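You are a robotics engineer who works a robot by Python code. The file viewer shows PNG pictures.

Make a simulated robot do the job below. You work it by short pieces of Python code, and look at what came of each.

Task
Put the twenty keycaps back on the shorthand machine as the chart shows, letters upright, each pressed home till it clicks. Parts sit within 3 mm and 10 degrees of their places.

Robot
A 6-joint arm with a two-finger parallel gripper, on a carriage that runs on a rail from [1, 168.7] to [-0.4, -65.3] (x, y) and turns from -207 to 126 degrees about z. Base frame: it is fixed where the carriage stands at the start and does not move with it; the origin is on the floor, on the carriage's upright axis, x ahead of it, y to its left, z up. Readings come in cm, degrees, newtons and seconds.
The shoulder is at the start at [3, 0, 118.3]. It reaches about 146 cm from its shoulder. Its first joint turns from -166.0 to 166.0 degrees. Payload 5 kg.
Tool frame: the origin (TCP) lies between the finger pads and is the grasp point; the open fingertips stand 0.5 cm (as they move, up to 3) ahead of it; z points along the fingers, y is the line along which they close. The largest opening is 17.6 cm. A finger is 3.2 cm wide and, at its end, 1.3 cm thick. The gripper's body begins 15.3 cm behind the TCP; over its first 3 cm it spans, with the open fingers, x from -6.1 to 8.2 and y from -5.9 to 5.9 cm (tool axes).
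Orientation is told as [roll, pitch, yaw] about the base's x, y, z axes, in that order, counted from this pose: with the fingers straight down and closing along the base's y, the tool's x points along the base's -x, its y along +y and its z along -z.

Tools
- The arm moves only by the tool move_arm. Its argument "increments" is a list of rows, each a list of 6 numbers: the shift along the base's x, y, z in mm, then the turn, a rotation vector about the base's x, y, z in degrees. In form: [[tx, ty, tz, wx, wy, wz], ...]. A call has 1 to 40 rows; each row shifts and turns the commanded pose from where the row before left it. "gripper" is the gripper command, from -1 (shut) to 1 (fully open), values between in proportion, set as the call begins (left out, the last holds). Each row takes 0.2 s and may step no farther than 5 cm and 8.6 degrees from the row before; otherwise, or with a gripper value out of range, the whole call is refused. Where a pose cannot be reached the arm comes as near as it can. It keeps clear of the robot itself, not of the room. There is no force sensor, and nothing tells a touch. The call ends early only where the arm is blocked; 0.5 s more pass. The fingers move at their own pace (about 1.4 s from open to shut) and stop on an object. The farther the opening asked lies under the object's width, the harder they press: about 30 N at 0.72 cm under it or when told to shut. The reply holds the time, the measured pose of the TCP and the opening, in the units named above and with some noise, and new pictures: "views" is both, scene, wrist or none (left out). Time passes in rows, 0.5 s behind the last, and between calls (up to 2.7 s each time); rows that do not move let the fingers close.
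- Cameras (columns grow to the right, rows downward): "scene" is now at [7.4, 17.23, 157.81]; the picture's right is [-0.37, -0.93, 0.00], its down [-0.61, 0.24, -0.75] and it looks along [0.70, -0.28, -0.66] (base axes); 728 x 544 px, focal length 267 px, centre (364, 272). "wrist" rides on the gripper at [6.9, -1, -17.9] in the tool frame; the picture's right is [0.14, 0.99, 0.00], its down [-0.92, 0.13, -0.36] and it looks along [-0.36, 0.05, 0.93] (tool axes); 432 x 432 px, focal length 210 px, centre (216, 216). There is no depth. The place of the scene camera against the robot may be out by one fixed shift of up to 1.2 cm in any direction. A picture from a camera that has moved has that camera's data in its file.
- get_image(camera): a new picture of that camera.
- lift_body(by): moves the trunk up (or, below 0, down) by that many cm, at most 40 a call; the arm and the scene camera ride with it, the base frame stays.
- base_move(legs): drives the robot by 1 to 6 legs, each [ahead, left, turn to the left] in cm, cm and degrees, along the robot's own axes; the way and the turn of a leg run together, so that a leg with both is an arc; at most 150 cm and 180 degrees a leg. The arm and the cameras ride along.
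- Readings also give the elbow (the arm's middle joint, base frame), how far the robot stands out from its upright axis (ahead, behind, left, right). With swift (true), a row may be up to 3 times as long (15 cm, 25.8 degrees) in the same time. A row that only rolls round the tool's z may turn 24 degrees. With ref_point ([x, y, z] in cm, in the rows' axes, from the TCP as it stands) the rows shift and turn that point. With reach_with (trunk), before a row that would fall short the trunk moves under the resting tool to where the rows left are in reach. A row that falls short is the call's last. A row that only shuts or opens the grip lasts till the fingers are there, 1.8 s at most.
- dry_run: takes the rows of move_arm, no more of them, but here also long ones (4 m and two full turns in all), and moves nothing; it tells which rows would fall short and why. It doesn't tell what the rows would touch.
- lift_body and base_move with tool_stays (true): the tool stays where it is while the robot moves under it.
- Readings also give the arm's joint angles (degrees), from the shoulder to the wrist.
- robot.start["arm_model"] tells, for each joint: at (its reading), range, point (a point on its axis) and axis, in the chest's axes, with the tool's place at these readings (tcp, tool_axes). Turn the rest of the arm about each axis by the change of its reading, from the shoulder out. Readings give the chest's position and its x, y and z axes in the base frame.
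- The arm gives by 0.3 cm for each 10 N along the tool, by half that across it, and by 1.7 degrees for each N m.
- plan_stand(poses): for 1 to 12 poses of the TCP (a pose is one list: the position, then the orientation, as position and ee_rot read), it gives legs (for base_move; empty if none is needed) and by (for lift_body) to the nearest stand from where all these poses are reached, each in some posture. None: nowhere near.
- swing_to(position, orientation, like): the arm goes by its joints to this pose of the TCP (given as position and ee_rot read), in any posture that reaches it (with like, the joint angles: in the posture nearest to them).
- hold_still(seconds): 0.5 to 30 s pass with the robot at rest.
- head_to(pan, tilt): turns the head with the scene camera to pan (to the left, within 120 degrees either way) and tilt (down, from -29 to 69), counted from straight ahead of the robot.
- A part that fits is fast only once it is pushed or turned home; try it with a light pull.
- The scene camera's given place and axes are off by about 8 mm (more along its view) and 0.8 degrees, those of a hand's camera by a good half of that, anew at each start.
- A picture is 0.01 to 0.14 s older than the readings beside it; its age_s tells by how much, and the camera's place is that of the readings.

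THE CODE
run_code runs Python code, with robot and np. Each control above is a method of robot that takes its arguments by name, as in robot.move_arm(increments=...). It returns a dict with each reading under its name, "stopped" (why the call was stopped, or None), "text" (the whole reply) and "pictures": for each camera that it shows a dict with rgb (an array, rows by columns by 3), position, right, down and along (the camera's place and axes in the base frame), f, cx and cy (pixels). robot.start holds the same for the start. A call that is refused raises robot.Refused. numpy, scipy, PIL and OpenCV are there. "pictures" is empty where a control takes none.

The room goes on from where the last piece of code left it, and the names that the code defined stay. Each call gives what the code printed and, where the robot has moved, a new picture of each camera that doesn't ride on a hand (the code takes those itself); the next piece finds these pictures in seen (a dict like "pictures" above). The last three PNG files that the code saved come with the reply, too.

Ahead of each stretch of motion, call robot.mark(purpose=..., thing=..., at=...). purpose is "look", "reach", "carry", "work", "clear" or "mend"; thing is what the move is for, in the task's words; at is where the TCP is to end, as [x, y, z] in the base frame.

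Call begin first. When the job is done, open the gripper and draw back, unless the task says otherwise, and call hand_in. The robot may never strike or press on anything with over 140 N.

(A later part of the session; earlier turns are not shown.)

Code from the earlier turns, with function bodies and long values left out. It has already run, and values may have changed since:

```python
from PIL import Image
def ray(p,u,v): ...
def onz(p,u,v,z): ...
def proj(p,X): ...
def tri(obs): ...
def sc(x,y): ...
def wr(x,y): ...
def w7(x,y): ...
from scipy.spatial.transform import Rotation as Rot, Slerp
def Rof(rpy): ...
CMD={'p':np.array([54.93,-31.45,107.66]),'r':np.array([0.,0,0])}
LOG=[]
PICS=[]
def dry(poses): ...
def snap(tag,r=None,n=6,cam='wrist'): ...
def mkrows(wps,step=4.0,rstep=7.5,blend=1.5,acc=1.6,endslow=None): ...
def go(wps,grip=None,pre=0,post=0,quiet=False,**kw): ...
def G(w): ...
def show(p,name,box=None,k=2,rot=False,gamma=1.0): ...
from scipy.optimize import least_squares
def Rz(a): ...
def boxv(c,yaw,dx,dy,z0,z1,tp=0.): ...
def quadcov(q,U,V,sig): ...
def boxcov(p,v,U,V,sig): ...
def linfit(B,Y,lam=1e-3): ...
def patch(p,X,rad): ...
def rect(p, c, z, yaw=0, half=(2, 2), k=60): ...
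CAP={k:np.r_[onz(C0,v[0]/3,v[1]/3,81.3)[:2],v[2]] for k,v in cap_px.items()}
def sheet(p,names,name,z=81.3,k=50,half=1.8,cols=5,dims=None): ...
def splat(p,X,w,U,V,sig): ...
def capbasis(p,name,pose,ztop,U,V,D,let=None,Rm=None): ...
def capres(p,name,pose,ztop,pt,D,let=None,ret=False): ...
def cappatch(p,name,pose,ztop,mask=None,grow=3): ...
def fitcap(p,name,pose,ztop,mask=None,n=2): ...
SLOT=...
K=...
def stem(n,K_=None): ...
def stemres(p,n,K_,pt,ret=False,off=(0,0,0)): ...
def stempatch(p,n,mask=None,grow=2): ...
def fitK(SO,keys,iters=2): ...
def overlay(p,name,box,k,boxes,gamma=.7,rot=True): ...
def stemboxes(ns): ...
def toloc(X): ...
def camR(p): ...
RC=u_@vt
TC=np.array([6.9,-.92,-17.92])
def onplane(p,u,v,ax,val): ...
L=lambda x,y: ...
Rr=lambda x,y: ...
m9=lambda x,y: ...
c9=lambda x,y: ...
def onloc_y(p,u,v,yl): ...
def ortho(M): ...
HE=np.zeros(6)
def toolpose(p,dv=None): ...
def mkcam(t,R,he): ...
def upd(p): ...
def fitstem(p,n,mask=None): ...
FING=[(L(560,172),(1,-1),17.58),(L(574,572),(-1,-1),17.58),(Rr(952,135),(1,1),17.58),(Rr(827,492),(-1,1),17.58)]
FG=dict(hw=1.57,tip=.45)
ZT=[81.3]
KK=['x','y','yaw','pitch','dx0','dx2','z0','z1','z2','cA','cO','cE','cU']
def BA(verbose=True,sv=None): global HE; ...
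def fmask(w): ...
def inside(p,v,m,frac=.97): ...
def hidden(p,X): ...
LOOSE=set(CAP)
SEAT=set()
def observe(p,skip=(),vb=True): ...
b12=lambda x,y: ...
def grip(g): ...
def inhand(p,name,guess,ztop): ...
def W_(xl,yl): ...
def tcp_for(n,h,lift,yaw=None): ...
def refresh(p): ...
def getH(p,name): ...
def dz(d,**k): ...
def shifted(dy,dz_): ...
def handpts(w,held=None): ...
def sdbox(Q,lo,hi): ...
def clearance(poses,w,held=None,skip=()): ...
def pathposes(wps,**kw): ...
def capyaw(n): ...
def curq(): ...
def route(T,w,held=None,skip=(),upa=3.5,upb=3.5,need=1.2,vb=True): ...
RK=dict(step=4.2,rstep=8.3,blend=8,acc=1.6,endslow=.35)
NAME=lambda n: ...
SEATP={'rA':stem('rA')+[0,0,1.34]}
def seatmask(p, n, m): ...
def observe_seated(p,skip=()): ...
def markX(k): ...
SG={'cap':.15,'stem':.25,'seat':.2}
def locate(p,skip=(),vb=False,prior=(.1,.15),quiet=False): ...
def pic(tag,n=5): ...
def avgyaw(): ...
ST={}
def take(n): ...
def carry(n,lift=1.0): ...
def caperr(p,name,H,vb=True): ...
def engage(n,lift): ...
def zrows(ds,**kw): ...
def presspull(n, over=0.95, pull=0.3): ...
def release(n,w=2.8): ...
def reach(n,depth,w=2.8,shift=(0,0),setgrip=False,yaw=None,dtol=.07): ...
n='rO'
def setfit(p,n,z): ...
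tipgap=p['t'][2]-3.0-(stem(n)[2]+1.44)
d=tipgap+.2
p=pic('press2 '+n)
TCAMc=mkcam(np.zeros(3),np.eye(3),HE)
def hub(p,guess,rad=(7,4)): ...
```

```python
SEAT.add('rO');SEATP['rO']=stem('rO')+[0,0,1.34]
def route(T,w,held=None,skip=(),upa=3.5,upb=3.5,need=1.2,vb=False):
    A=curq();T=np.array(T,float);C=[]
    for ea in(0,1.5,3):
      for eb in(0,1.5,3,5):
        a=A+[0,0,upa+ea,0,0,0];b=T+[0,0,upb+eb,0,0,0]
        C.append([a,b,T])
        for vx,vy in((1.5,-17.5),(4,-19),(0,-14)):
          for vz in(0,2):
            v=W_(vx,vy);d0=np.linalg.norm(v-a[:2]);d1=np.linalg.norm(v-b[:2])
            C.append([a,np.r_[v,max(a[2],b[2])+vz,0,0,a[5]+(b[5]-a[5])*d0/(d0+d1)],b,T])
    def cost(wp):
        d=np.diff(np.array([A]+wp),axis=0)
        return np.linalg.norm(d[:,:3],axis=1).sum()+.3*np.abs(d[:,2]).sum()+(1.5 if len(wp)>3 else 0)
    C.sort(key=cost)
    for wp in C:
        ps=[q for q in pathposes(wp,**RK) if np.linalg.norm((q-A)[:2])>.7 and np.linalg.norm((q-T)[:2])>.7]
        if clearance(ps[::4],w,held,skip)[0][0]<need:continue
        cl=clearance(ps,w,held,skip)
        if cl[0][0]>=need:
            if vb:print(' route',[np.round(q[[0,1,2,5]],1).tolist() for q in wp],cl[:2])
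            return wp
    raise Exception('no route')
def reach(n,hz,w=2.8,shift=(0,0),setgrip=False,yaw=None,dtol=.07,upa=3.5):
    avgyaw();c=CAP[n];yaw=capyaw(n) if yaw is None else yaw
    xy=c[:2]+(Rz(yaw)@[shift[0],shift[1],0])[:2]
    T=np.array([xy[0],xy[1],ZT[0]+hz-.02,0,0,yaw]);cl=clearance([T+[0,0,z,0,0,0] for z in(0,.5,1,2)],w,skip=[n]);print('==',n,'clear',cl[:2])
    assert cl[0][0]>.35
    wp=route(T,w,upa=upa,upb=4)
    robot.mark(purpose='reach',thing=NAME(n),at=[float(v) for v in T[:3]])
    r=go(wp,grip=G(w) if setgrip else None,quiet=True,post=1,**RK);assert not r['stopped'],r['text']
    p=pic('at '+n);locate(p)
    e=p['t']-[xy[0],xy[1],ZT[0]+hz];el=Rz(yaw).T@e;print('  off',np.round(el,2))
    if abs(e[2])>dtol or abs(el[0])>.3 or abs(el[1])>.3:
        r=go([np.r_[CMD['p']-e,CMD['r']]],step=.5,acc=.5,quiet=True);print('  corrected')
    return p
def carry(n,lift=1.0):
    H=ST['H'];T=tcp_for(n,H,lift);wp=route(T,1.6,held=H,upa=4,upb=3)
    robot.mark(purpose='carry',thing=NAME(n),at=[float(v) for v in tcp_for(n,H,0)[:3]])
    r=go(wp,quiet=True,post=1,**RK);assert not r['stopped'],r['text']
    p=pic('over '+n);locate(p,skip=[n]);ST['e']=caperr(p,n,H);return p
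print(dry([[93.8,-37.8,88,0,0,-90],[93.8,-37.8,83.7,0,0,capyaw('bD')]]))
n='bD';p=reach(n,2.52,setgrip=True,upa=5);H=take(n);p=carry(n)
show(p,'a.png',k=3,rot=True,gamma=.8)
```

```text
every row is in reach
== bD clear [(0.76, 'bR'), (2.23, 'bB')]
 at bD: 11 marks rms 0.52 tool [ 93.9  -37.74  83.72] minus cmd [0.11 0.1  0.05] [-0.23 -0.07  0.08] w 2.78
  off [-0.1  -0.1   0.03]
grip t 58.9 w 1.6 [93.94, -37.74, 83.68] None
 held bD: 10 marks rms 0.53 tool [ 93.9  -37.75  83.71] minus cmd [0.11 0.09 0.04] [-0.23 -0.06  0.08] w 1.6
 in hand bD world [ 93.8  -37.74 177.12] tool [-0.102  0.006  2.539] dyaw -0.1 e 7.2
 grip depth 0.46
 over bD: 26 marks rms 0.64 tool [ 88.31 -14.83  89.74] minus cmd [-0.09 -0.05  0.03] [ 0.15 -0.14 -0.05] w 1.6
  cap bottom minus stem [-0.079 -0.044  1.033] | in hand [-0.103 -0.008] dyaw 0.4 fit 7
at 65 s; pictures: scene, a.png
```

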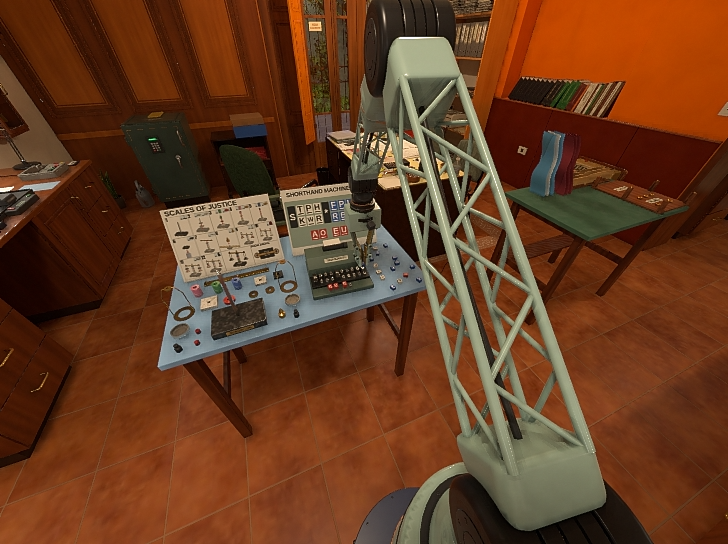

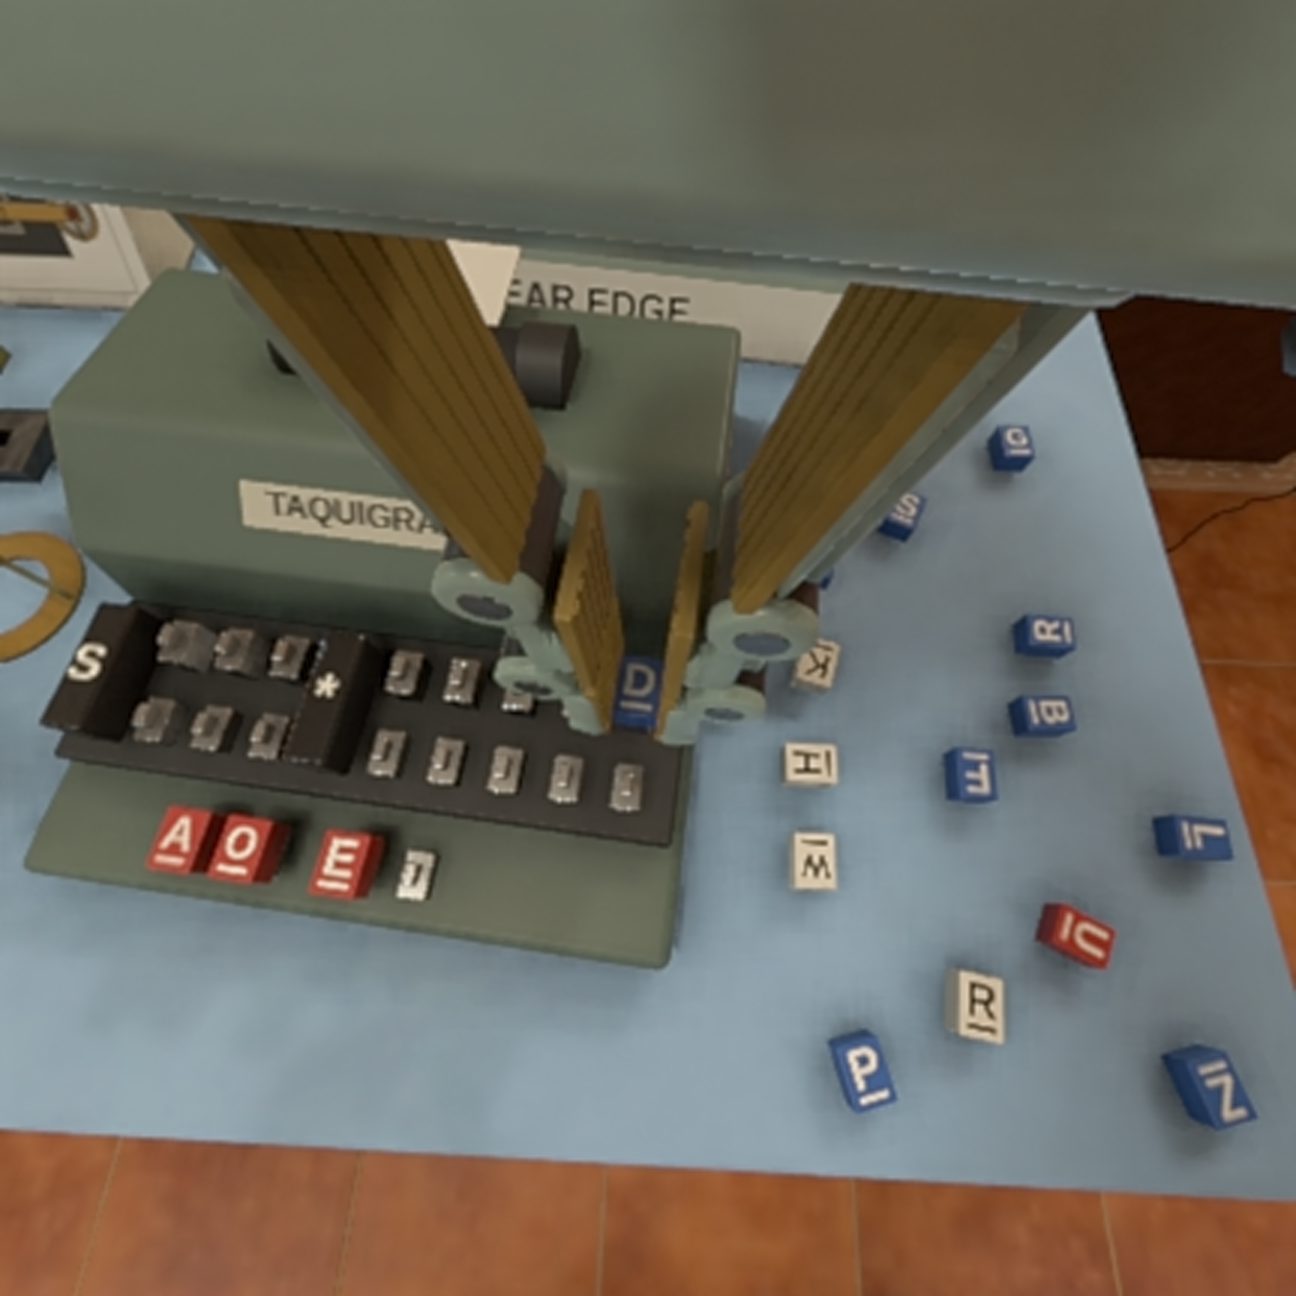

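```python
from scipy.sparse import lil_matrix
def BA(verbose=True,maxv=45):
    global HE
    V_=[p for p in PICS if len(p.get('obs',{}))>=6 and p['tag'].split()[0] in('mach0','caps0','hov','at','over','set','fin') and not p['tag'].endswith(' 2')]
    cn=list(CAP);sn=list(SEATP)
    x0=np.r_[HE,ZT[0],FG['hw'],FG['tip'],[K[k] for k in KK],np.concatenate([CAP[k][:2] for k in cn]),np.concatenate([SEATP[k]-stem(k) for k in sn]),np.concatenate([p['dv'] for p in V_])]
    nk=9+len(KK);nc=nk+2*len(cn);ns=nc+3*len(sn)
    idx={**{('cap',k):i for i,k in enumerate(cn)},**{('stem',k):len(cn)+i for i,k in enumerate(SLOT)},**{('seat',k):len(cn)+20+i for i,k in enumerate(sn)}}
    D=[]
    for p in V_:
        ks=[k for k in p['obs'] if k in idx];D.append((np.array([idx[k] for k in ks]),np.array([p['obs'][k] for k in ks]),np.array([[SG[k[0]]] for k in ks]),*toolpose(p,np.zeros(6))))
    sl=list(SLOT)
    def f(x,parts=False):
        he=x[:6];K_=dict(K,**dict(zip(KK,x[9:nk])));st=np.array([stem(n,K_) for n in sl]);so=x[nc:ns].reshape(-1,3)
        X=np.r_[np.c_[x[nk:nc].reshape(-1,2),np.full(len(cn),x[6])],st,st[[sl.index(k) for k in sn]]+so]
        dv=x[ns:].reshape(-1,6);RR=Rot.from_rotvec(dv[:,3:],degrees=True).as_matrix();Rh=Rot.from_rotvec(he[3:],degrees=True).as_matrix()@RC;out=[]
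        for (ii,uv,sg,t,R),d,Rd in zip(D,dv,RR):
            R=Rd@R;Y=(X[ii]-(t+d[:3]+R@(TC+he[:3])))@(R@Rh)
            out.append(((216+209.7*Y[:,:2]/Y[:,2:]-uv)/sg).ravel())
        if parts:return out
        c=mkcam(np.zeros(3),np.eye(3),he)
        out+=[(dv/np.repeat([.08,.07],3)).ravel()]
        out+=[(proj(c,[sg[0]*x[7],sg[1]*w/2,x[8]])-uv)/.4 for uv,sg,w in FING]
        out+=[he/.35,[(x[7]-1.58)/.05,(x[8]-.45)/.05],((so-[0,0,1.34])/[.06,.06,.15]).ravel()]
        return np.concatenate(out)
    m=len(f(x0));J=lil_matrix((m,len(x0)),dtype=int);J[:,:ns]=1;r0=0
    for i,d in enumerate(D):J[r0:r0+2*len(d[0]),ns+6*i:ns+6*i+6]=1;r0+=2*len(d[0])
    for j in range(6*len(D)):J[r0+j,ns+j]=1
    J=J.toarray().astype(bool)
    def jac(x):
        f0=f(x);A=np.zeros((m,len(x)))
        for j in range(ns):
            y=x.copy();y[j]+=1e-5;A[:,j]=(f(y)-f0)/1e-5
        for j in range(6):
            y=x.copy();y[ns+j::6]+=1e-5;d=(f(y)-f0)/1e-5;A[:,ns+j::6]=J[:,ns+j::6]*d[:,None]
        return A
    o=least_squares(f,x0,jac,loss='soft_l1',f_scale=2.0,max_nfev=10);x=o.x
    C=np.linalg.inv(o.jac.T@o.jac);sd=np.sqrt(np.diag(C))
    HE=x[:6].copy();ZT[0]=x[6];FG['hw']=x[7];FG['tip']=x[8];K.update(dict(zip(KK,x[9:nk])));K['deck']=K['z1']-.84;K['base']=K['z2']-.76
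    for i,k in enumerate(cn):CAP[k][:2]=x[nk+2*i:nk+2*i+2]
    for i,k in enumerate(sn):SEATP[k]=stem(k)+x[nc+3*i:nc+3*i+3]
    for p,d in zip(V_,x[ns:].reshape(-1,6)):p['dv']=d.copy()
    for p in PICS:
        if 'raw' in p: upd(p);refresh(p)
    if verbose:
        print('HE',np.round(HE,3),'ztop',round(ZT[0],3),'views',len(V_),'rms',round(float(np.concatenate(f(x,True)).std()),2));print({k:round(float(K[k]),3) for k in KK})
        print('; '.join('%s %s +-%.2f'%(k,np.round(Rz(-K['yaw'])@x[nc+3*i:nc+3*i+3],2),sd[nc+3*i+2]) for i,k in enumerate(sn)))
rel=[q for q in PICS if q['tag']=='rel rA'][0];rel['tag']='set rA';locate(rel)
BA()
locate(p,skip=[n],vb=True)
held=[q for q in PICS if q['tag']=='held bD'][0];LOOSE.add('rA');LOOSE.discard('rA');locate(held,skip=[n]);ST['H']=getH(held,n);ST['e']=caperr(p,n,ST['H'])
Image.fromarray(np.clip(rect(p,stem('rO')[:2]+[0,-.8],K['z2']+1.34,K['yaw'],(2,5),130),0,255).astype(np.uint8)).save('a.png')
```

```text
set rA: 16 marks rms 0.44 tool [82.94  1.02 87.04] minus cmd [-0.08 -0.01  0.  ] [-0.11  0.02 -0.06] w 2.83
HE [-0.452 -0.208  0.237  0.115 -0.426  0.038] ztop 81.171 views 12 rms 0.41
{'x': 86.629, 'y': -3.258, 'yaw': -5.766, 'pitch': 2.253, 'dx0': 2.992, 'dx2': -4.009, 'z0': 84.881, 'z1': 84.376, 'z2': 83.07, 'cA': -1.81, 'cO': -0.81, 'cE': 0.796, 'cU': 1.795}
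rA [ 0.01 -0.01  1.34] +-0.05; rE [ 0.01 -0.    1.33] +-0.10; rO [ 0.01 -0.    1.34] +-0.09
bL [ 0.01  0.   -0.02] 5; bB [ 0.   -0.01  0.33] 5; bR [ 0.01 -0.    0.53] 6; rU [ 0.  -0.   0.5] 6; wR [ 0.01 -0.   -0.05] 11; bZ [ 0.   -0.   -0.28] 5; wH [ 0.02  0.   -0.11] 8; bP [ 0.   -0.   -0.21] 8; bG [-0.02 -0.   -0.87] 6; bF [ 0.   -0.01 -0.3 ] 7; wW [ 0.   -0.    0.04] 9; swT [0.03 0.01 0.  ] 7; swP [ 0.   -0.02  0.  ] 9; sbF [-0.01 -0.    0.  ] 10; sbP [-0.02  0.01  0.  ] 15; swK [ 0.01 -0.01  0.  ] 7; swW [ 0. -0.  0.] 7; sbR [-0.01 -0.    0.  ] 12; sbB [-0.02  0.01  0.  ] 12; sbG [-0.03  0.02  0.  ] 12; sbS [-0.05  0.02  0.  ] 14; sbZ [-0.06  0.01  0.  ] 13; srU [-0.01  0.01  0.  ] 16; SrE [ 0.   -0.    0.59] 8; SrO [0.   0.   0.25] 7; SrA [0.02 0.01 0.88] 10
 over bD: 26 marks rms 0.57 tool [ 88.3  -14.82  89.73] minus cmd [-0.09 -0.04  0.02] [ 0.14 -0.14 -0.06] w 1.6
 held bD: 10 marks rms 0.20 tool [ 93.83 -37.73  83.71] minus cmd [0.04 0.11 0.04] [-0.22 -0.05  0.08] w 1.6
 in hand bD world [ 93.74 -37.73 177.01] tool [-0.091  0.014  2.535] dyaw -0.2 e 7.2
  cap bottom minus stem [-0.07  -0.053  1.018] | in hand [-0.091  0.   ] dyaw 0.4 fit 7
at 65 s; pictures: a.png
```

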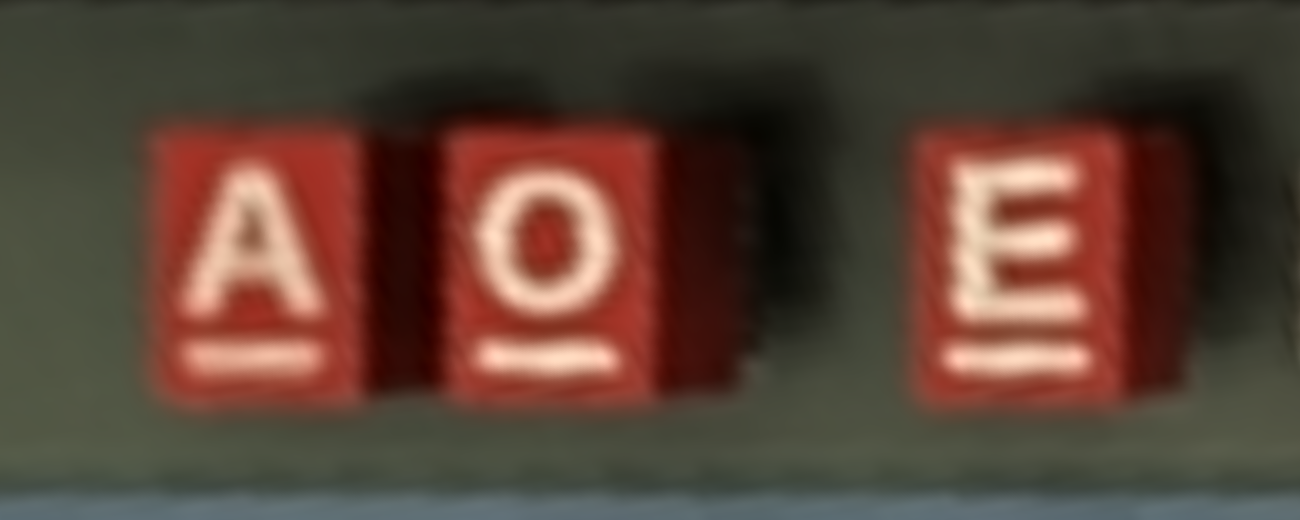

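```python
def presspull(n,over=.73,pull=.19):
    robot.mark(purpose='work',thing=NAME(n),at=[float(v) for v in tcp_for(n,ST['H'],0)[:3]])
    z=ST['e'][2];zc=z if z>.17 else min(z,ST['zc'])
    d=zc-.14+over;u=over-.14+pull
    r=zrows([-d*.4,-d*.35,-d*.25,0,0,u*.45,u*.35,u*.2])
    h0=PICS[-1]['h'][0]
    p=pic('pull '+n);locate(p,skip=[n]);ST['e']=caperr(p,n,ST['H'])
    slip=(h0-p['h'][0])/.31;dzf=(p['t'][2]-p['cmd'][2])-(PICS[-2]['t'][2]-PICS[-2]['cmd'][2])
    ok=ST['e'][2]+max(slip,0)<.095 and dzf<-.07
    print('  slip %.2f  lag behind pull %.2f  holds %s'%(slip,dzf,ok));return ok
p=engage(n,.2)
assert ST['e'][2]<.35
ok=presspull(n)
```

```text
in bD: 26 marks rms 0.65 tool [ 88.35 -14.77  88.91] minus cmd [-0.11 -0.04  0.01] [ 0.14 -0.19 -0.09] w 1.6
  cap bottom minus stem [-0.015 -0.007  0.191] | in hand [-0.092 -0.001] dyaw 0.4 fit 8
 pull bD: 26 marks rms 0.64 tool [ 88.39 -14.74  88.92] minus cmd [-0.07 -0.01  0.03] [-0.01 -0.13 -0.11] w 1.6
  cap bottom minus stem [0.019 0.018 0.206] | in hand [-0.091  0.001] dyaw 0.2 fit 7
  slip -0.00  lag behind pull 0.02  holds False
at 68 s; pictures: scene
```

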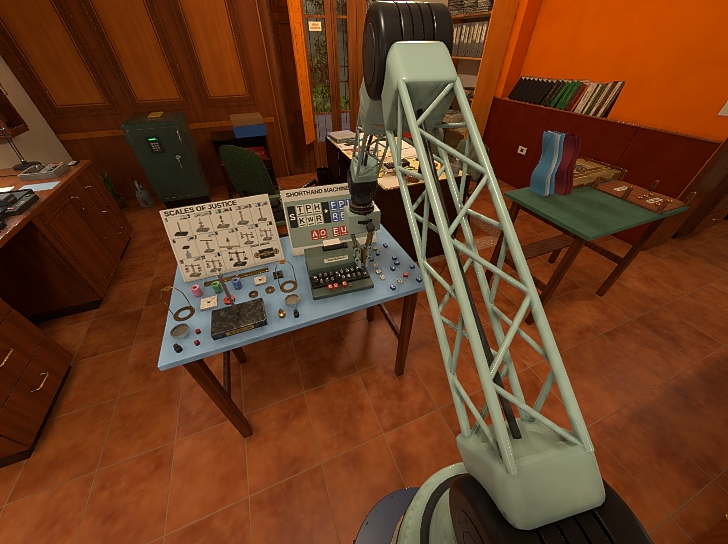

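```python
robot.mark(purpose='mend',thing=NAME(n),at=[float(v) for v in tcp_for(n,ST['H'],0)[:3]])
r=zrows([.3,.3,0,-.3,-.3,-.3,-.27,-.22,0])
p=pic('press '+n);locate(p,skip=[n]);ST['e']=caperr(p,n,ST['H'])
```

```text
press bD: 25 marks rms 1.05 tool [ 88.37 -14.79  88.72] minus cmd [-0.1  -0.06  0.61] [ 0.13 -0.36 -0.11] w 1.6
  cap bottom minus stem [ 0.009 -0.022 -0.   ] | in hand [-0.093 -0.   ] dyaw 0.5 fit 7
at 70 s; pictures: scene
```

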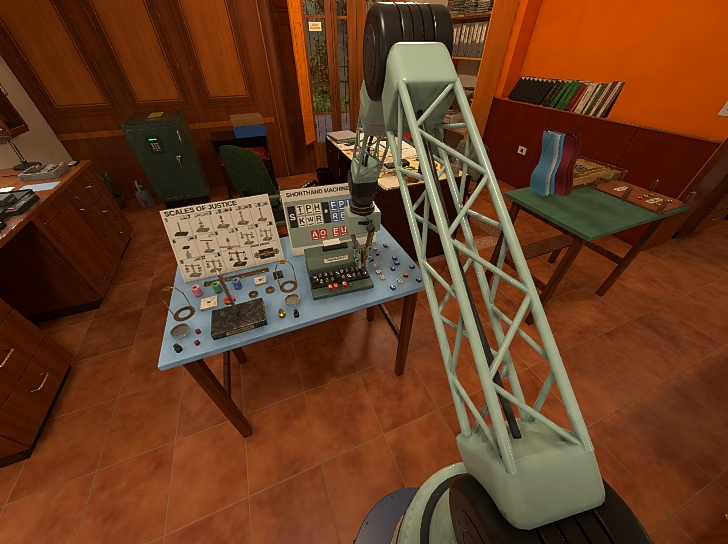

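```python
z0=ST['e'][2]
r=zrows([.28,.22,.12,.07,0])
p=pic('pull2 '+n);locate(p,skip=[n]);ST['e']=caperr(p,n,ST['H']);print('moved',round(ST['e'][2]-z0,3))
```

```text
pull2 bD: 25 marks rms 0.76 tool [ 88.39 -14.79  88.72] minus cmd [-0.08 -0.06 -0.07] [ 0.12 -0.11 -0.1 ] w 1.6
  cap bottom minus stem [ 0.015 -0.023  0.003] | in hand [-0.093  0.002] dyaw 0.3 fit 7
moved 0.003
at 71 s; pictures: scene
```

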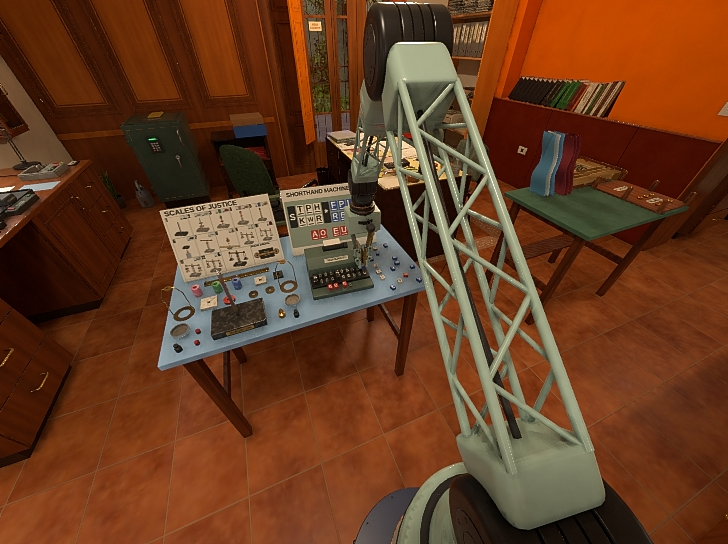

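```python
def direct(n,bottom=-.6,pull=.1):
    e=ST['e'];q=curq();free=PICS[-1]['t'][2]-q[2]
    robot.mark(purpose='work',thing=NAME(n),at=[float(v) for v in tcp_for(n,ST['H'],0)[:3]])
    rows=[[-e[0]*10,-e[1]*10,(.82-e[2])*10,0,0,0]]+[[0,0,d*10,0,0,0] for d in np.array([-.16,-.22,-.24,-.22,-.16,0])*(.82-bottom)]
    h0=PICS[-1]['h'][0]
    r=robot.move_arm(increments=[[float(v) for v in x] for x in rows]);LOG.append(r);CMD['p']=q[:3]+np.sum(rows,0)[:3]/10;assert not r['stopped'],r['text']
    p=pic('press '+n);locate(p,skip=[n],quiet=True);e1=caperr(p,n,ST['H']);slip=max(0,(h0-p['h'][0])/.31)
    load=p['t'][2]-CMD['p'][2]-free;print('  load %.0f N slip %.2f'%(load/.03,slip))
    ST['e']=e1;ST['free']=free
    if e1[2]+(slip if slip>.05 else 0)>.085: print('NOT DOWN');return False
    u=load+pull
    r=zrows([u*.4,u*.32,u*.18,u*.1,0])
    p=pic('pull '+n);locate(p,skip=[n],quiet=True);e2=caperr(p,n,ST['H'],vb=False);ST['e']=e2
    ok=abs(e2[2]-e1[2])<.035;print('  pull %.1f N, cap moved %.3f, holds %s'%((CMD['p'][2]+free-p['t'][2])/.03,e2[2]-e1[2],ok));return ok
release('bD')
n='bL';p=reach(n,2.52);H=take(n);p=carry(n)
assert np.abs(ST['e'][:2]).max()<.3 and p['nm']>=6
ok=direct(n)
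show(PICS[-1],'a.png',(96,130,336,290),5,rot=True,gamma=.8)
```

```text
grip t 71.8 w 2.82 [88.44, -14.8, 88.86] None
== bL clear [(2.67, 'rU'), (3.06, 'bB')]
 at bL: 9 marks rms 0.28 tool [ 84.9  -37.56  83.63] minus cmd [ 0.01  0.03 -0.04] [0.09 0.02 0.08] w 2.82
  off [-0.03  0.01 -0.06]
grip t 76.4 w 1.59 [84.94, -37.6, 83.68] None
 held bL: 8 marks rms 0.26 tool [ 84.9  -37.55  83.63] minus cmd [ 0.01  0.03 -0.04] [0.08 0.02 0.09] w 1.59
 in hand bL world [ 84.93 -37.58 -96.61] tool [-0.026  0.029  2.461] dyaw -2.2 e 9.9
 grip depth 0.54
 over bL: 28 marks rms 0.54 tool [ 88.87 -10.36  89.68] minus cmd [-0.03 -0.06  0.04] [ 0.24  0.15 -0.06] w 1.59
  cap bottom minus stem [-0.033 -0.069  1.04 ] | in hand [-0.036 -0.015] dyaw -0.0 fit 8
  cap bottom minus stem [ 0.008 -0.023  0.006] | in hand [-0.035 -0.015] dyaw 0.1 fit 8
  load 20 N slip 0.00
  pull 3.4 N, cap moved -0.002, holds True
at 83 s; pictures: scene, a.png
```

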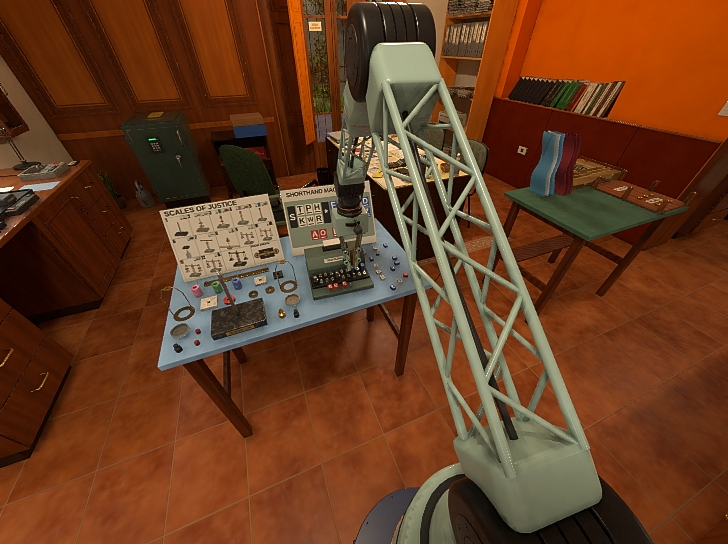

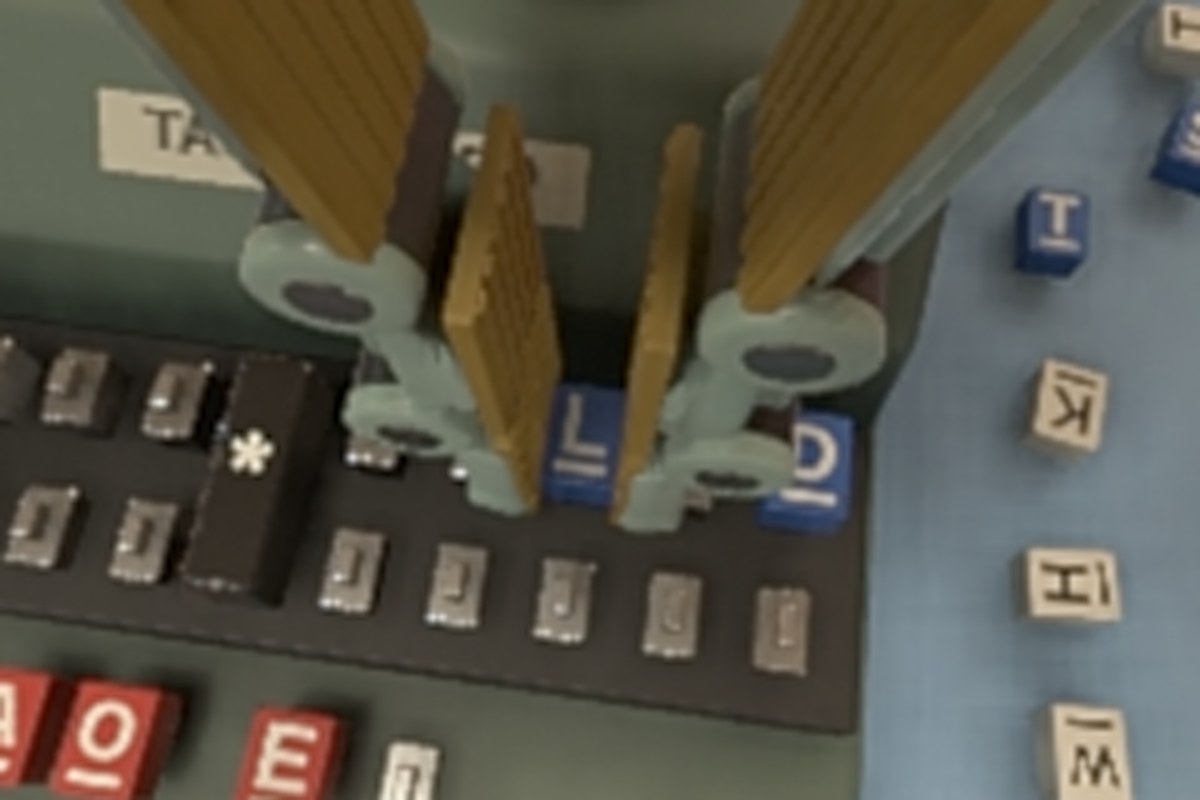

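```python
release('bL')
print(dry([[83.5,-21.9,88,0,0,-90],[83.5,-21.9,83.7,0,0,capyaw('wW')]]))
n='wW';p=reach(n,2.52);H=take(n);p=carry(n)
assert np.abs(ST['e'][:2]).max()<.3 and p['nm']>=6
ok=direct(n)
show(PICS[-1],'a.png',(56,130,376,290),4,rot=True,gamma=.8)
```

```text
grip t 83.7 w 2.79 [88.99, -10.31, 88.74] None
every row is in reach
== wW clear [(1.51, 'wH'), (2.02, 'deck')]
 at wW: 18 marks rms 0.78 tool [ 83.23 -21.88  83.7 ] minus cmd [-0.18  0.04  0.03] [-0.25 -0.02  0.21] w 2.79
  off [ 0.18 -0.04  0.01]
grip t 90.6 w 1.59 [83.23, -21.9, 83.75] None
 held wW: 17 marks rms 0.82 tool [ 83.23 -21.88  83.69] minus cmd [-0.17  0.05  0.02] [-0.22 -0.01 -0.07] w 1.59
 in hand wW world [ 83.4  -21.91 178.5 ] tool [0.168 0.039 2.517] dyaw -0.1 e 8.7
 grip depth 0.48
 over wW: 15 marks rms 0.85 tool [87.15  1.28 89.2 ] minus cmd [-0.1   0.11  0.01] [-0.09 -0.09 -0.08] w 1.59
  cap bottom minus stem [-0.085  0.068  1.01 ] | in hand [0.159 0.035] dyaw -0.1 fit 12
  cap bottom minus stem [ 0.015 -0.024 -0.007] | in hand [0.159 0.035] dyaw -0.3 fit 12
  load 20 N slip 0.00
  pull 3.5 N, cap moved -0.005, holds True
at 99 s; pictures: scene, a.png
```

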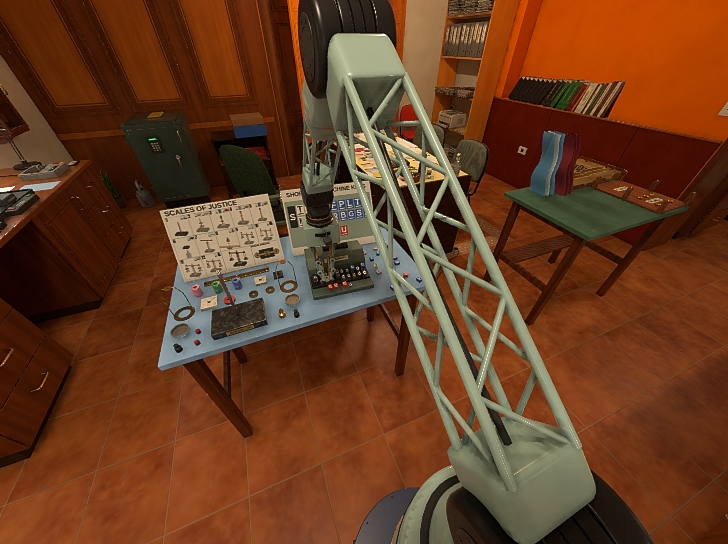

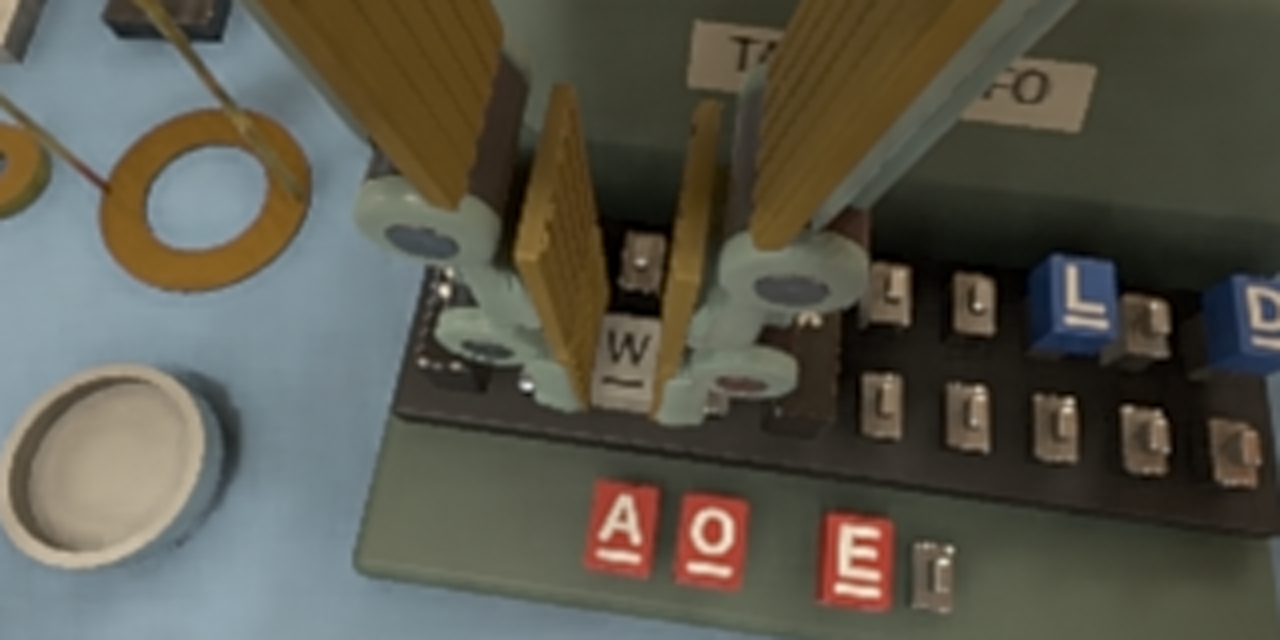

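```python
def placeclear(n):
    T=tcp_for(n,ST['H'],0);cl=clearance([T],1.6,skip=[n]);print('  at seat clear',cl[:3]);return cl[0][0]
release('wW')
n='wH';p=reach(n,2.62,shift=(-.1,0));H=take(n);p=carry(n)
assert np.abs(ST['e'][:2]).max()<.3 and p['nm']>=6 and placeclear(n)>0
ok=direct(n)
show(PICS[-1],'a.png',(56,130,376,290),4,rot=True,gamma=.8)
```

```text
grip t 99.9 w 2.8 [87.16, 1.05, 88.44] None
== wH clear [(0.65, 'wK'), (3.31, 'body')]
 at wH: 19 marks rms 0.86 tool [ 87.24 -22.15  83.71] minus cmd [-0.05 -0.05 -0.06] [-0.03 -0.19  0.25] w 2.8
  off [-0.05  0.05 -0.08]
  corrected
grip t 105.3 w 1.6 [87.32, -22.1, 83.85] None
 held wH: 18 marks rms 0.86 tool [ 87.28 -22.07  83.82] minus cmd [-0.05 -0.01 -0.03] [-0.   -0.18  0.29] w 1.6
 in hand wH world [ 87.21 -22.01  89.59] tool [-0.051  0.066  2.648] dyaw -0.2 e 16.7
 grip depth 0.35
 over wH: 19 marks rms 1.04 tool [89.75 -1.32 89.89] minus cmd [-0.03  0.06  0.06] [0.01 0.1  0.15] w 1.6
  cap bottom minus stem [-0.021 -0.009  1.057] | in hand [-0.069  0.041] dyaw 0.0 fit 12
  at seat clear [(0.11, 'star'), (0.28, '@wP'), (0.31, '@wW')]
  cap bottom minus stem [ 0.041 -0.025 -0.01 ] | in hand [-0.069  0.041] dyaw -0.3 fit 12
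  load 20 N slip 0.00
  pull 3.0 N, cap moved 0.011, holds True
at 112 s; pictures: scene, a.png
```

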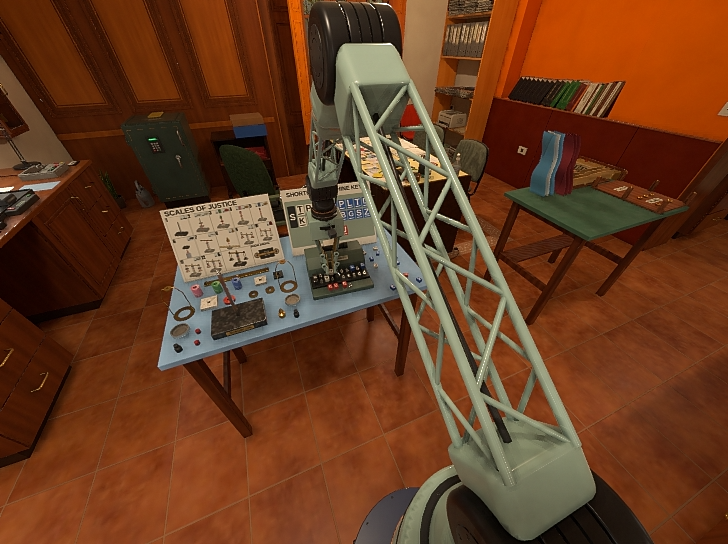

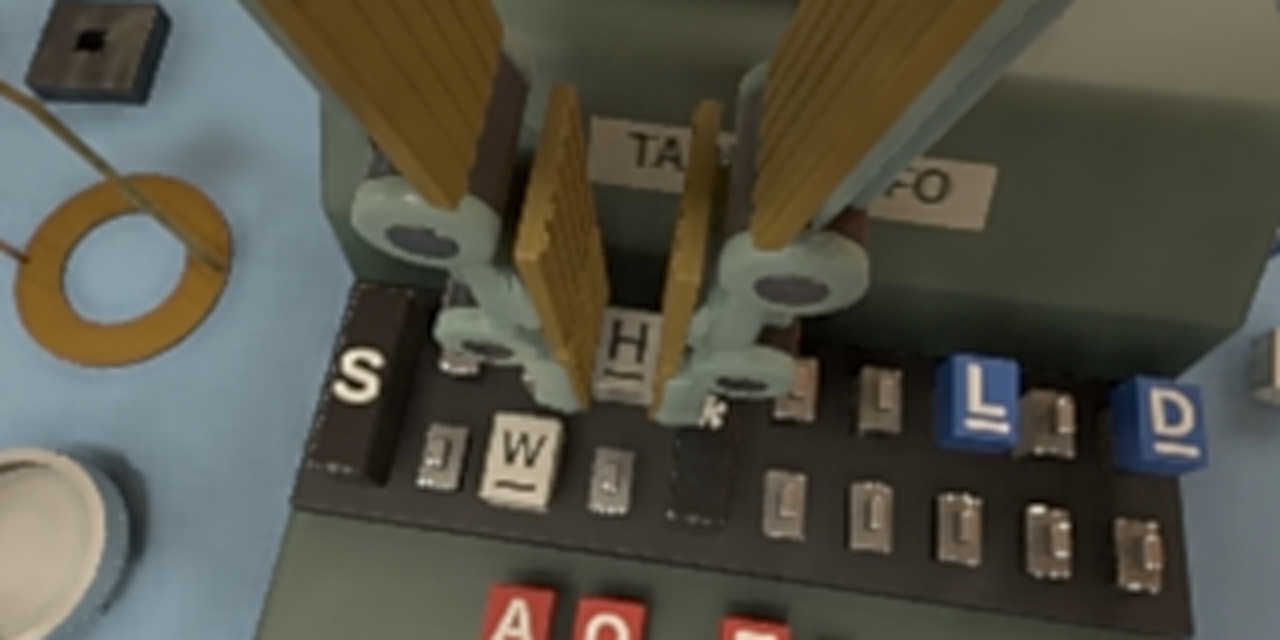

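```python
def resid(p,top=5):
    a=sorted([(float(np.linalg.norm(proj(p,markX(k))-uv)),k) for k,uv in p['obs'].items()],reverse=True)[:top];print(p['tag'],[(round(d,2),k[0]+k[1]) for d,k in a])
release('wH')
BA()
for q in PICS[-5:]:resid(q)
n='bS';p=reach(n,2.54,shift=(-.15,0),dtol=.1);H=take(n);p=carry(n)
assert np.abs(ST['e'][:2]).max()<.3 and p['nm']>=6 and placeclear(n)>0
ok=direct(n)
show(PICS[-1],'a.png',(56,130,376,290),4,rot=True,gamma=.8)
```

```text
grip t 113.1 w 2.81 [89.86, -1.38, 88.88] None
HE [-0.446 -0.21   0.24   0.127 -0.45   0.009] ztop 81.186 views 18 rms 0.45
{'x': 86.617, 'y': -3.265, 'yaw': -5.736, 'pitch': 2.251, 'dx0': 2.991, 'dx2': -4.005, 'z0': 84.892, 'z1': 84.384, 'z2': 83.067, 'cA': -1.809, 'cO': -0.808, 'cE': 0.796, 'cU': 1.796}
rA [ 0.01 -0.01  1.35] +-0.04; rE [ 0.01 -0.02  1.35] +-0.03; rO [ 0.01 -0.01  1.36] +-0.04; bD [ 0.01 -0.01  1.45] +-0.02; bL [ 0.01 -0.02  1.33] +-0.02; wW [ 0.   -0.    1.34] +-0.13; wH [0.   0.   1.34] +-0.15
at wH [(0.32, 'stemrU'), (0.3, 'stembZ'), (0.21, 'stembS'), (0.16, 'stembB'), (0.1, 'capbP')]
held wH [(0.32, 'stembZ'), (0.28, 'stemrU'), (0.25, 'stembS'), (0.16, 'capwT'), (0.15, 'stembG')]
over wH [(0.8, 'stemwR'), (0.54, 'stembS'), (0.48, 'stemwK'), (0.44, 'stembG'), (0.21, 'stemrU')]
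press wH [(0.67, 'stembS'), (0.58, 'stemrU'), (0.43, 'stemwR'), (0.4, 'stembZ'), (0.33, 'stembB')]
pull wH [(0.51, 'stembS'), (0.46, 'stemrU'), (0.43, 'stembZ'), (0.39, 'stembG'), (0.39, 'stemwR')]
== bS clear [(1.2, 'wT'), (1.52, 'bT')]
 at bS: 6 marks rms 0.18 tool [ 99.99 -27.4   83.66] minus cmd [-0.01 -0.06 -0.05] [-0.01  0.05  0.31] w 2.81
  off [ 0.02 -0.06 -0.07]
grip t 117.4 w 1.59 [99.99, -27.45, 83.58] None
 held bS: 5 marks rms 0.10 tool [100.05 -27.41  83.67] minus cmd [ 0.04 -0.07 -0.04] [-0.02  0.05  0.32] w 1.59
 in hand bS world [100.11 -27.42 -22.98] tool [-0.065  0.013  2.484] dyaw 0.1 e 8.9
 grip depth 0.52
 over bS: 17 marks rms 0.47 tool [ 85.55 -12.2   89.14] minus cmd [-0.1   0.04 -0.03] [ 0.18 -0.16 -0.01] w 1.59
  cap bottom minus stem [-0.089  0.034  0.973] | in hand [-0.065  0.014] dyaw 1.2 fit 9
  at seat clear [(0.11, '@bG'), (0.11, '@bZ'), (0.41, '@bD')]
  cap bottom minus stem [ 0.004 -0.016 -0.025] | in hand [-0.065  0.011] dyaw 1.4 fit 8
  load 19 N slip 0.00
  pull -3.9 N, cap moved 0.218, holds False
at 123 s; pictures: scene, a.png
```

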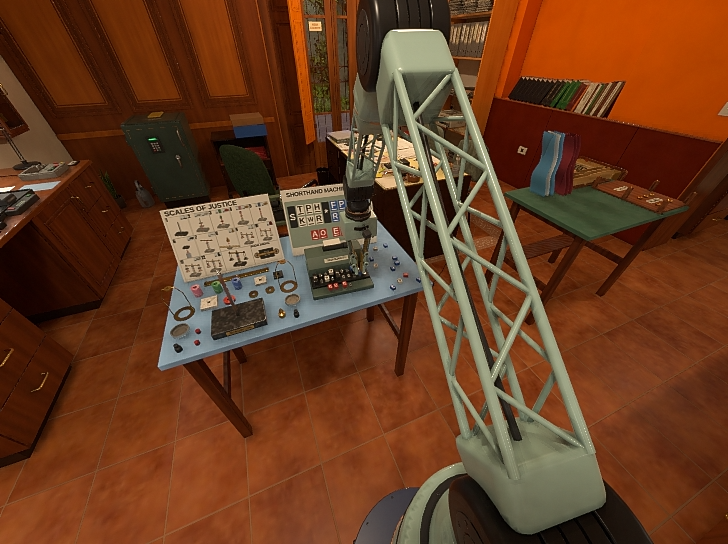

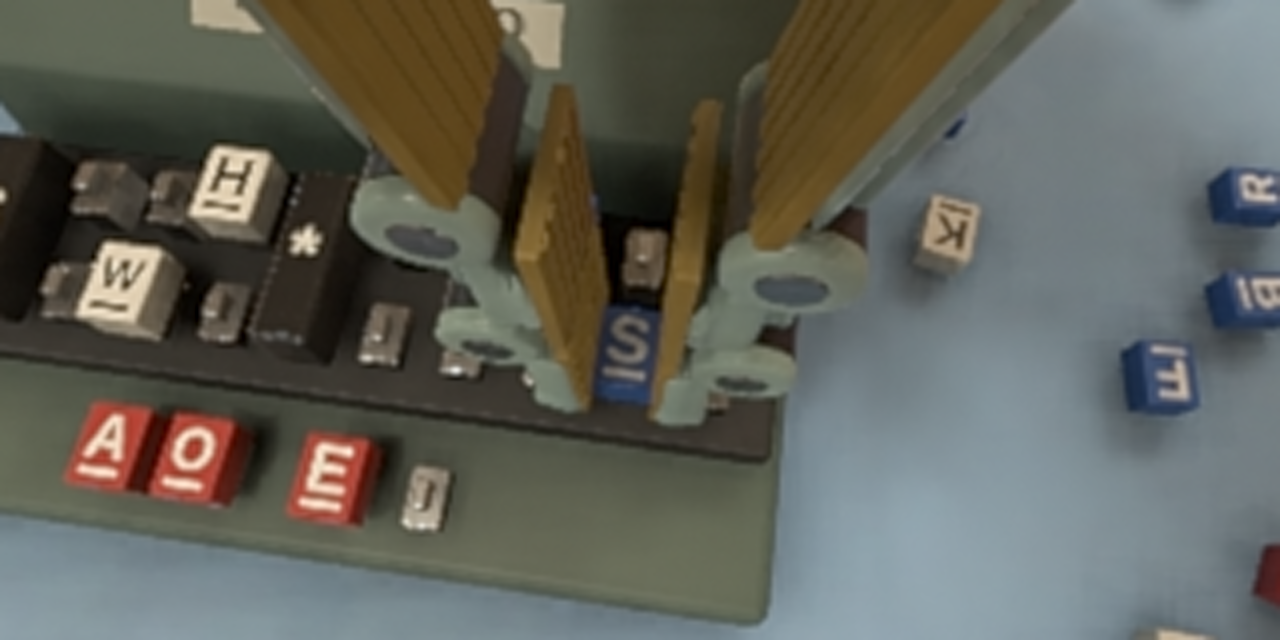

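```python
def heights(names,tags=None,since=0):
    for n_ in names:
        out=[]
        for q in PICS[since:]:
            if ('seat',n_) in q.get('obs',{}):
                c=stem(n_)+[0,0,1.34];o,d=ray(q,*q['obs'][('seat',n_)]);X=o+d*(c[2]-o[2])/d[2];sl=-d[:2]/d[2];e=(X-c)[:2]-[.01,-.01]
                if np.linalg.norm(sl)>.3:out.append('%s:%.2f(%.1f)'%(q['tag'].replace(' ','_'),e@sl/(sl@sl),np.linalg.norm(sl)))
        print(n_,' '.join(out))
heights(['bD','bL','rO','wW','wH'])
for q in PICS[-22:]:print('%-10s'%q['tag'],'true-cmd',np.round(q['t']-q['cmd'][:3],2),np.round((q['e']-q['cmd'][3:]+180)%360-180,2),'read-cmd',np.round(q['tcp']-q['cmd'][:3],2))
q=[q for q in PICS if q['tag']=='at wH'][0];show(q,'a.png',k=3,rot=True)
```

```text
bD at_wW:0.11(0.4) held_wW:0.11(0.4) over_wW:0.11(0.9) press_wW:0.10(0.9) pull_wW:0.10(0.9) at_wH:0.11(0.9) held_wH:0.11(0.9) over_wH:0.12(0.7) press_wH:0.10(0.7) pull_wH:0.10(0.7)
bL at_wW:-0.04(0.7) held_wW:-0.03(0.7) over_wW:-0.01(0.7) press_wW:-0.02(0.7) pull_wW:-0.02(0.7) at_wH:-0.02(1.2) held_wH:-0.02(1.2) over_wH:0.01(0.5) press_wH:0.01(0.5) pull_wH:0.02(0.5)
rO over_bD:0.02(0.6) in_bD:0.02(0.6) pull_bD:0.02(0.6) press_bD:0.02(0.7) pull2_bD:0.03(0.7) over_bL:0.02(0.4) press_bL:0.03(0.4) pull_bL:0.03(0.4) over_bS:0.02(0.5) press_bS:0.02(0.6) pull_bS:0.03(0.6)
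wW over_bS:0.01(0.8) press_bS:0.01(0.8) pull_bS:0.01(0.8)
wH over_bS:0.00(0.8) press_bS:0.01(0.8) pull_bS:0.01(0.8)
press bD   true-cmd [-0.1  -0.06  0.61] [ 0.13 -0.36 -0.11] read-cmd [-0.2  -0.03  0.61]
pull2 bD   true-cmd [-0.08 -0.06 -0.07] [ 0.12 -0.11 -0.1 ] read-cmd [-0.19 -0.04 -0.08]
at bL      true-cmd [ 0.03  0.03 -0.04] [0.11 0.04 0.07] read-cmd [ 0.05 -0.03  0.01]
held bL    true-cmd [ 0.01  0.03 -0.04] [0.08 0.02 0.09] read-cmd [ 0.05 -0.02  0.01]
over bL    true-cmd [-0.04 -0.06  0.04] [ 0.25  0.12 -0.04] read-cmd [-0.03 -0.11  0.02]
press bL   true-cmd [-0.03 -0.06  0.65] [-0.   -0.05 -0.04] read-cmd [-0.05 -0.06  0.6 ]
pull bL    true-cmd [-0.04 -0.06 -0.06] [-0.04 -0.05 -0.02] read-cmd [-0.05 -0.06 -0.11]
at wW      true-cmd [-0.17  0.04  0.04] [-0.21  0.05  0.23] read-cmd [-0.17  0.01  0.09]
held wW    true-cmd [-0.17  0.05  0.02] [-0.22 -0.01 -0.07] read-cmd [-0.17  0.02  0.08]
over wW    true-cmd [-0.12  0.1   0.05] [-0.02 -0.11 -0.05] read-cmd [-0.15 -0.02  0.1 ]
press wW   true-cmd [-0.07  0.09  0.6 ] [-0.1  -0.01 -0.11] read-cmd [-0.15  0.08  0.6 ]
pull wW    true-cmd [-0.07  0.08 -0.09] [-0.01  0.   -0.1 ] read-cmd [-0.15  0.07 -0.1 ]
at wH      true-cmd [-0.04 -0.04 -0.06] [-0.04 -0.15  0.25] read-cmd [-0.03 -0.03 -0.08]
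held wH    true-cmd [-0.05 -0.01 -0.03] [-0.   -0.18  0.29] read-cmd [-0.01 -0.05 -0.  ]
over wH    true-cmd [-0.04  0.05  0.07] [0.01 0.15 0.17] read-cmd [0.12 0.03 0.03]
press wH   true-cmd [0.01 0.04 0.65] [-0.12  0.02 -0.07] read-cmd [0.03 0.02 0.69]
pull wH    true-cmd [-0.    0.03 -0.03] [-0.05 -0.08 -0.  ] read-cmd [ 0.02  0.01 -0.  ]
at bS      true-cmd [-0.01 -0.06 -0.05] [-0.01  0.05  0.31] read-cmd [-0.05 -0.11 -0.16]
held bS    true-cmd [ 0.04 -0.07 -0.04] [-0.02  0.05  0.32] read-cmd [-0.01 -0.12 -0.13]
over bS    true-cmd [-0.1   0.04 -0.03] [ 0.18 -0.16 -0.01] read-cmd [ 0.07  0.1  -0.11]
press bS   true-cmd [-0.07  0.04  0.55] [-0.15  0.21  0.08] read-cmd [-0.11 -0.04  0.5 ]
pull bS    true-cmd [-0.06  0.06  0.09] [ 0.02 -0.03  0.06] read-cmd [0.04 0.1  0.17]
at 123 s; pictures: a.png
```

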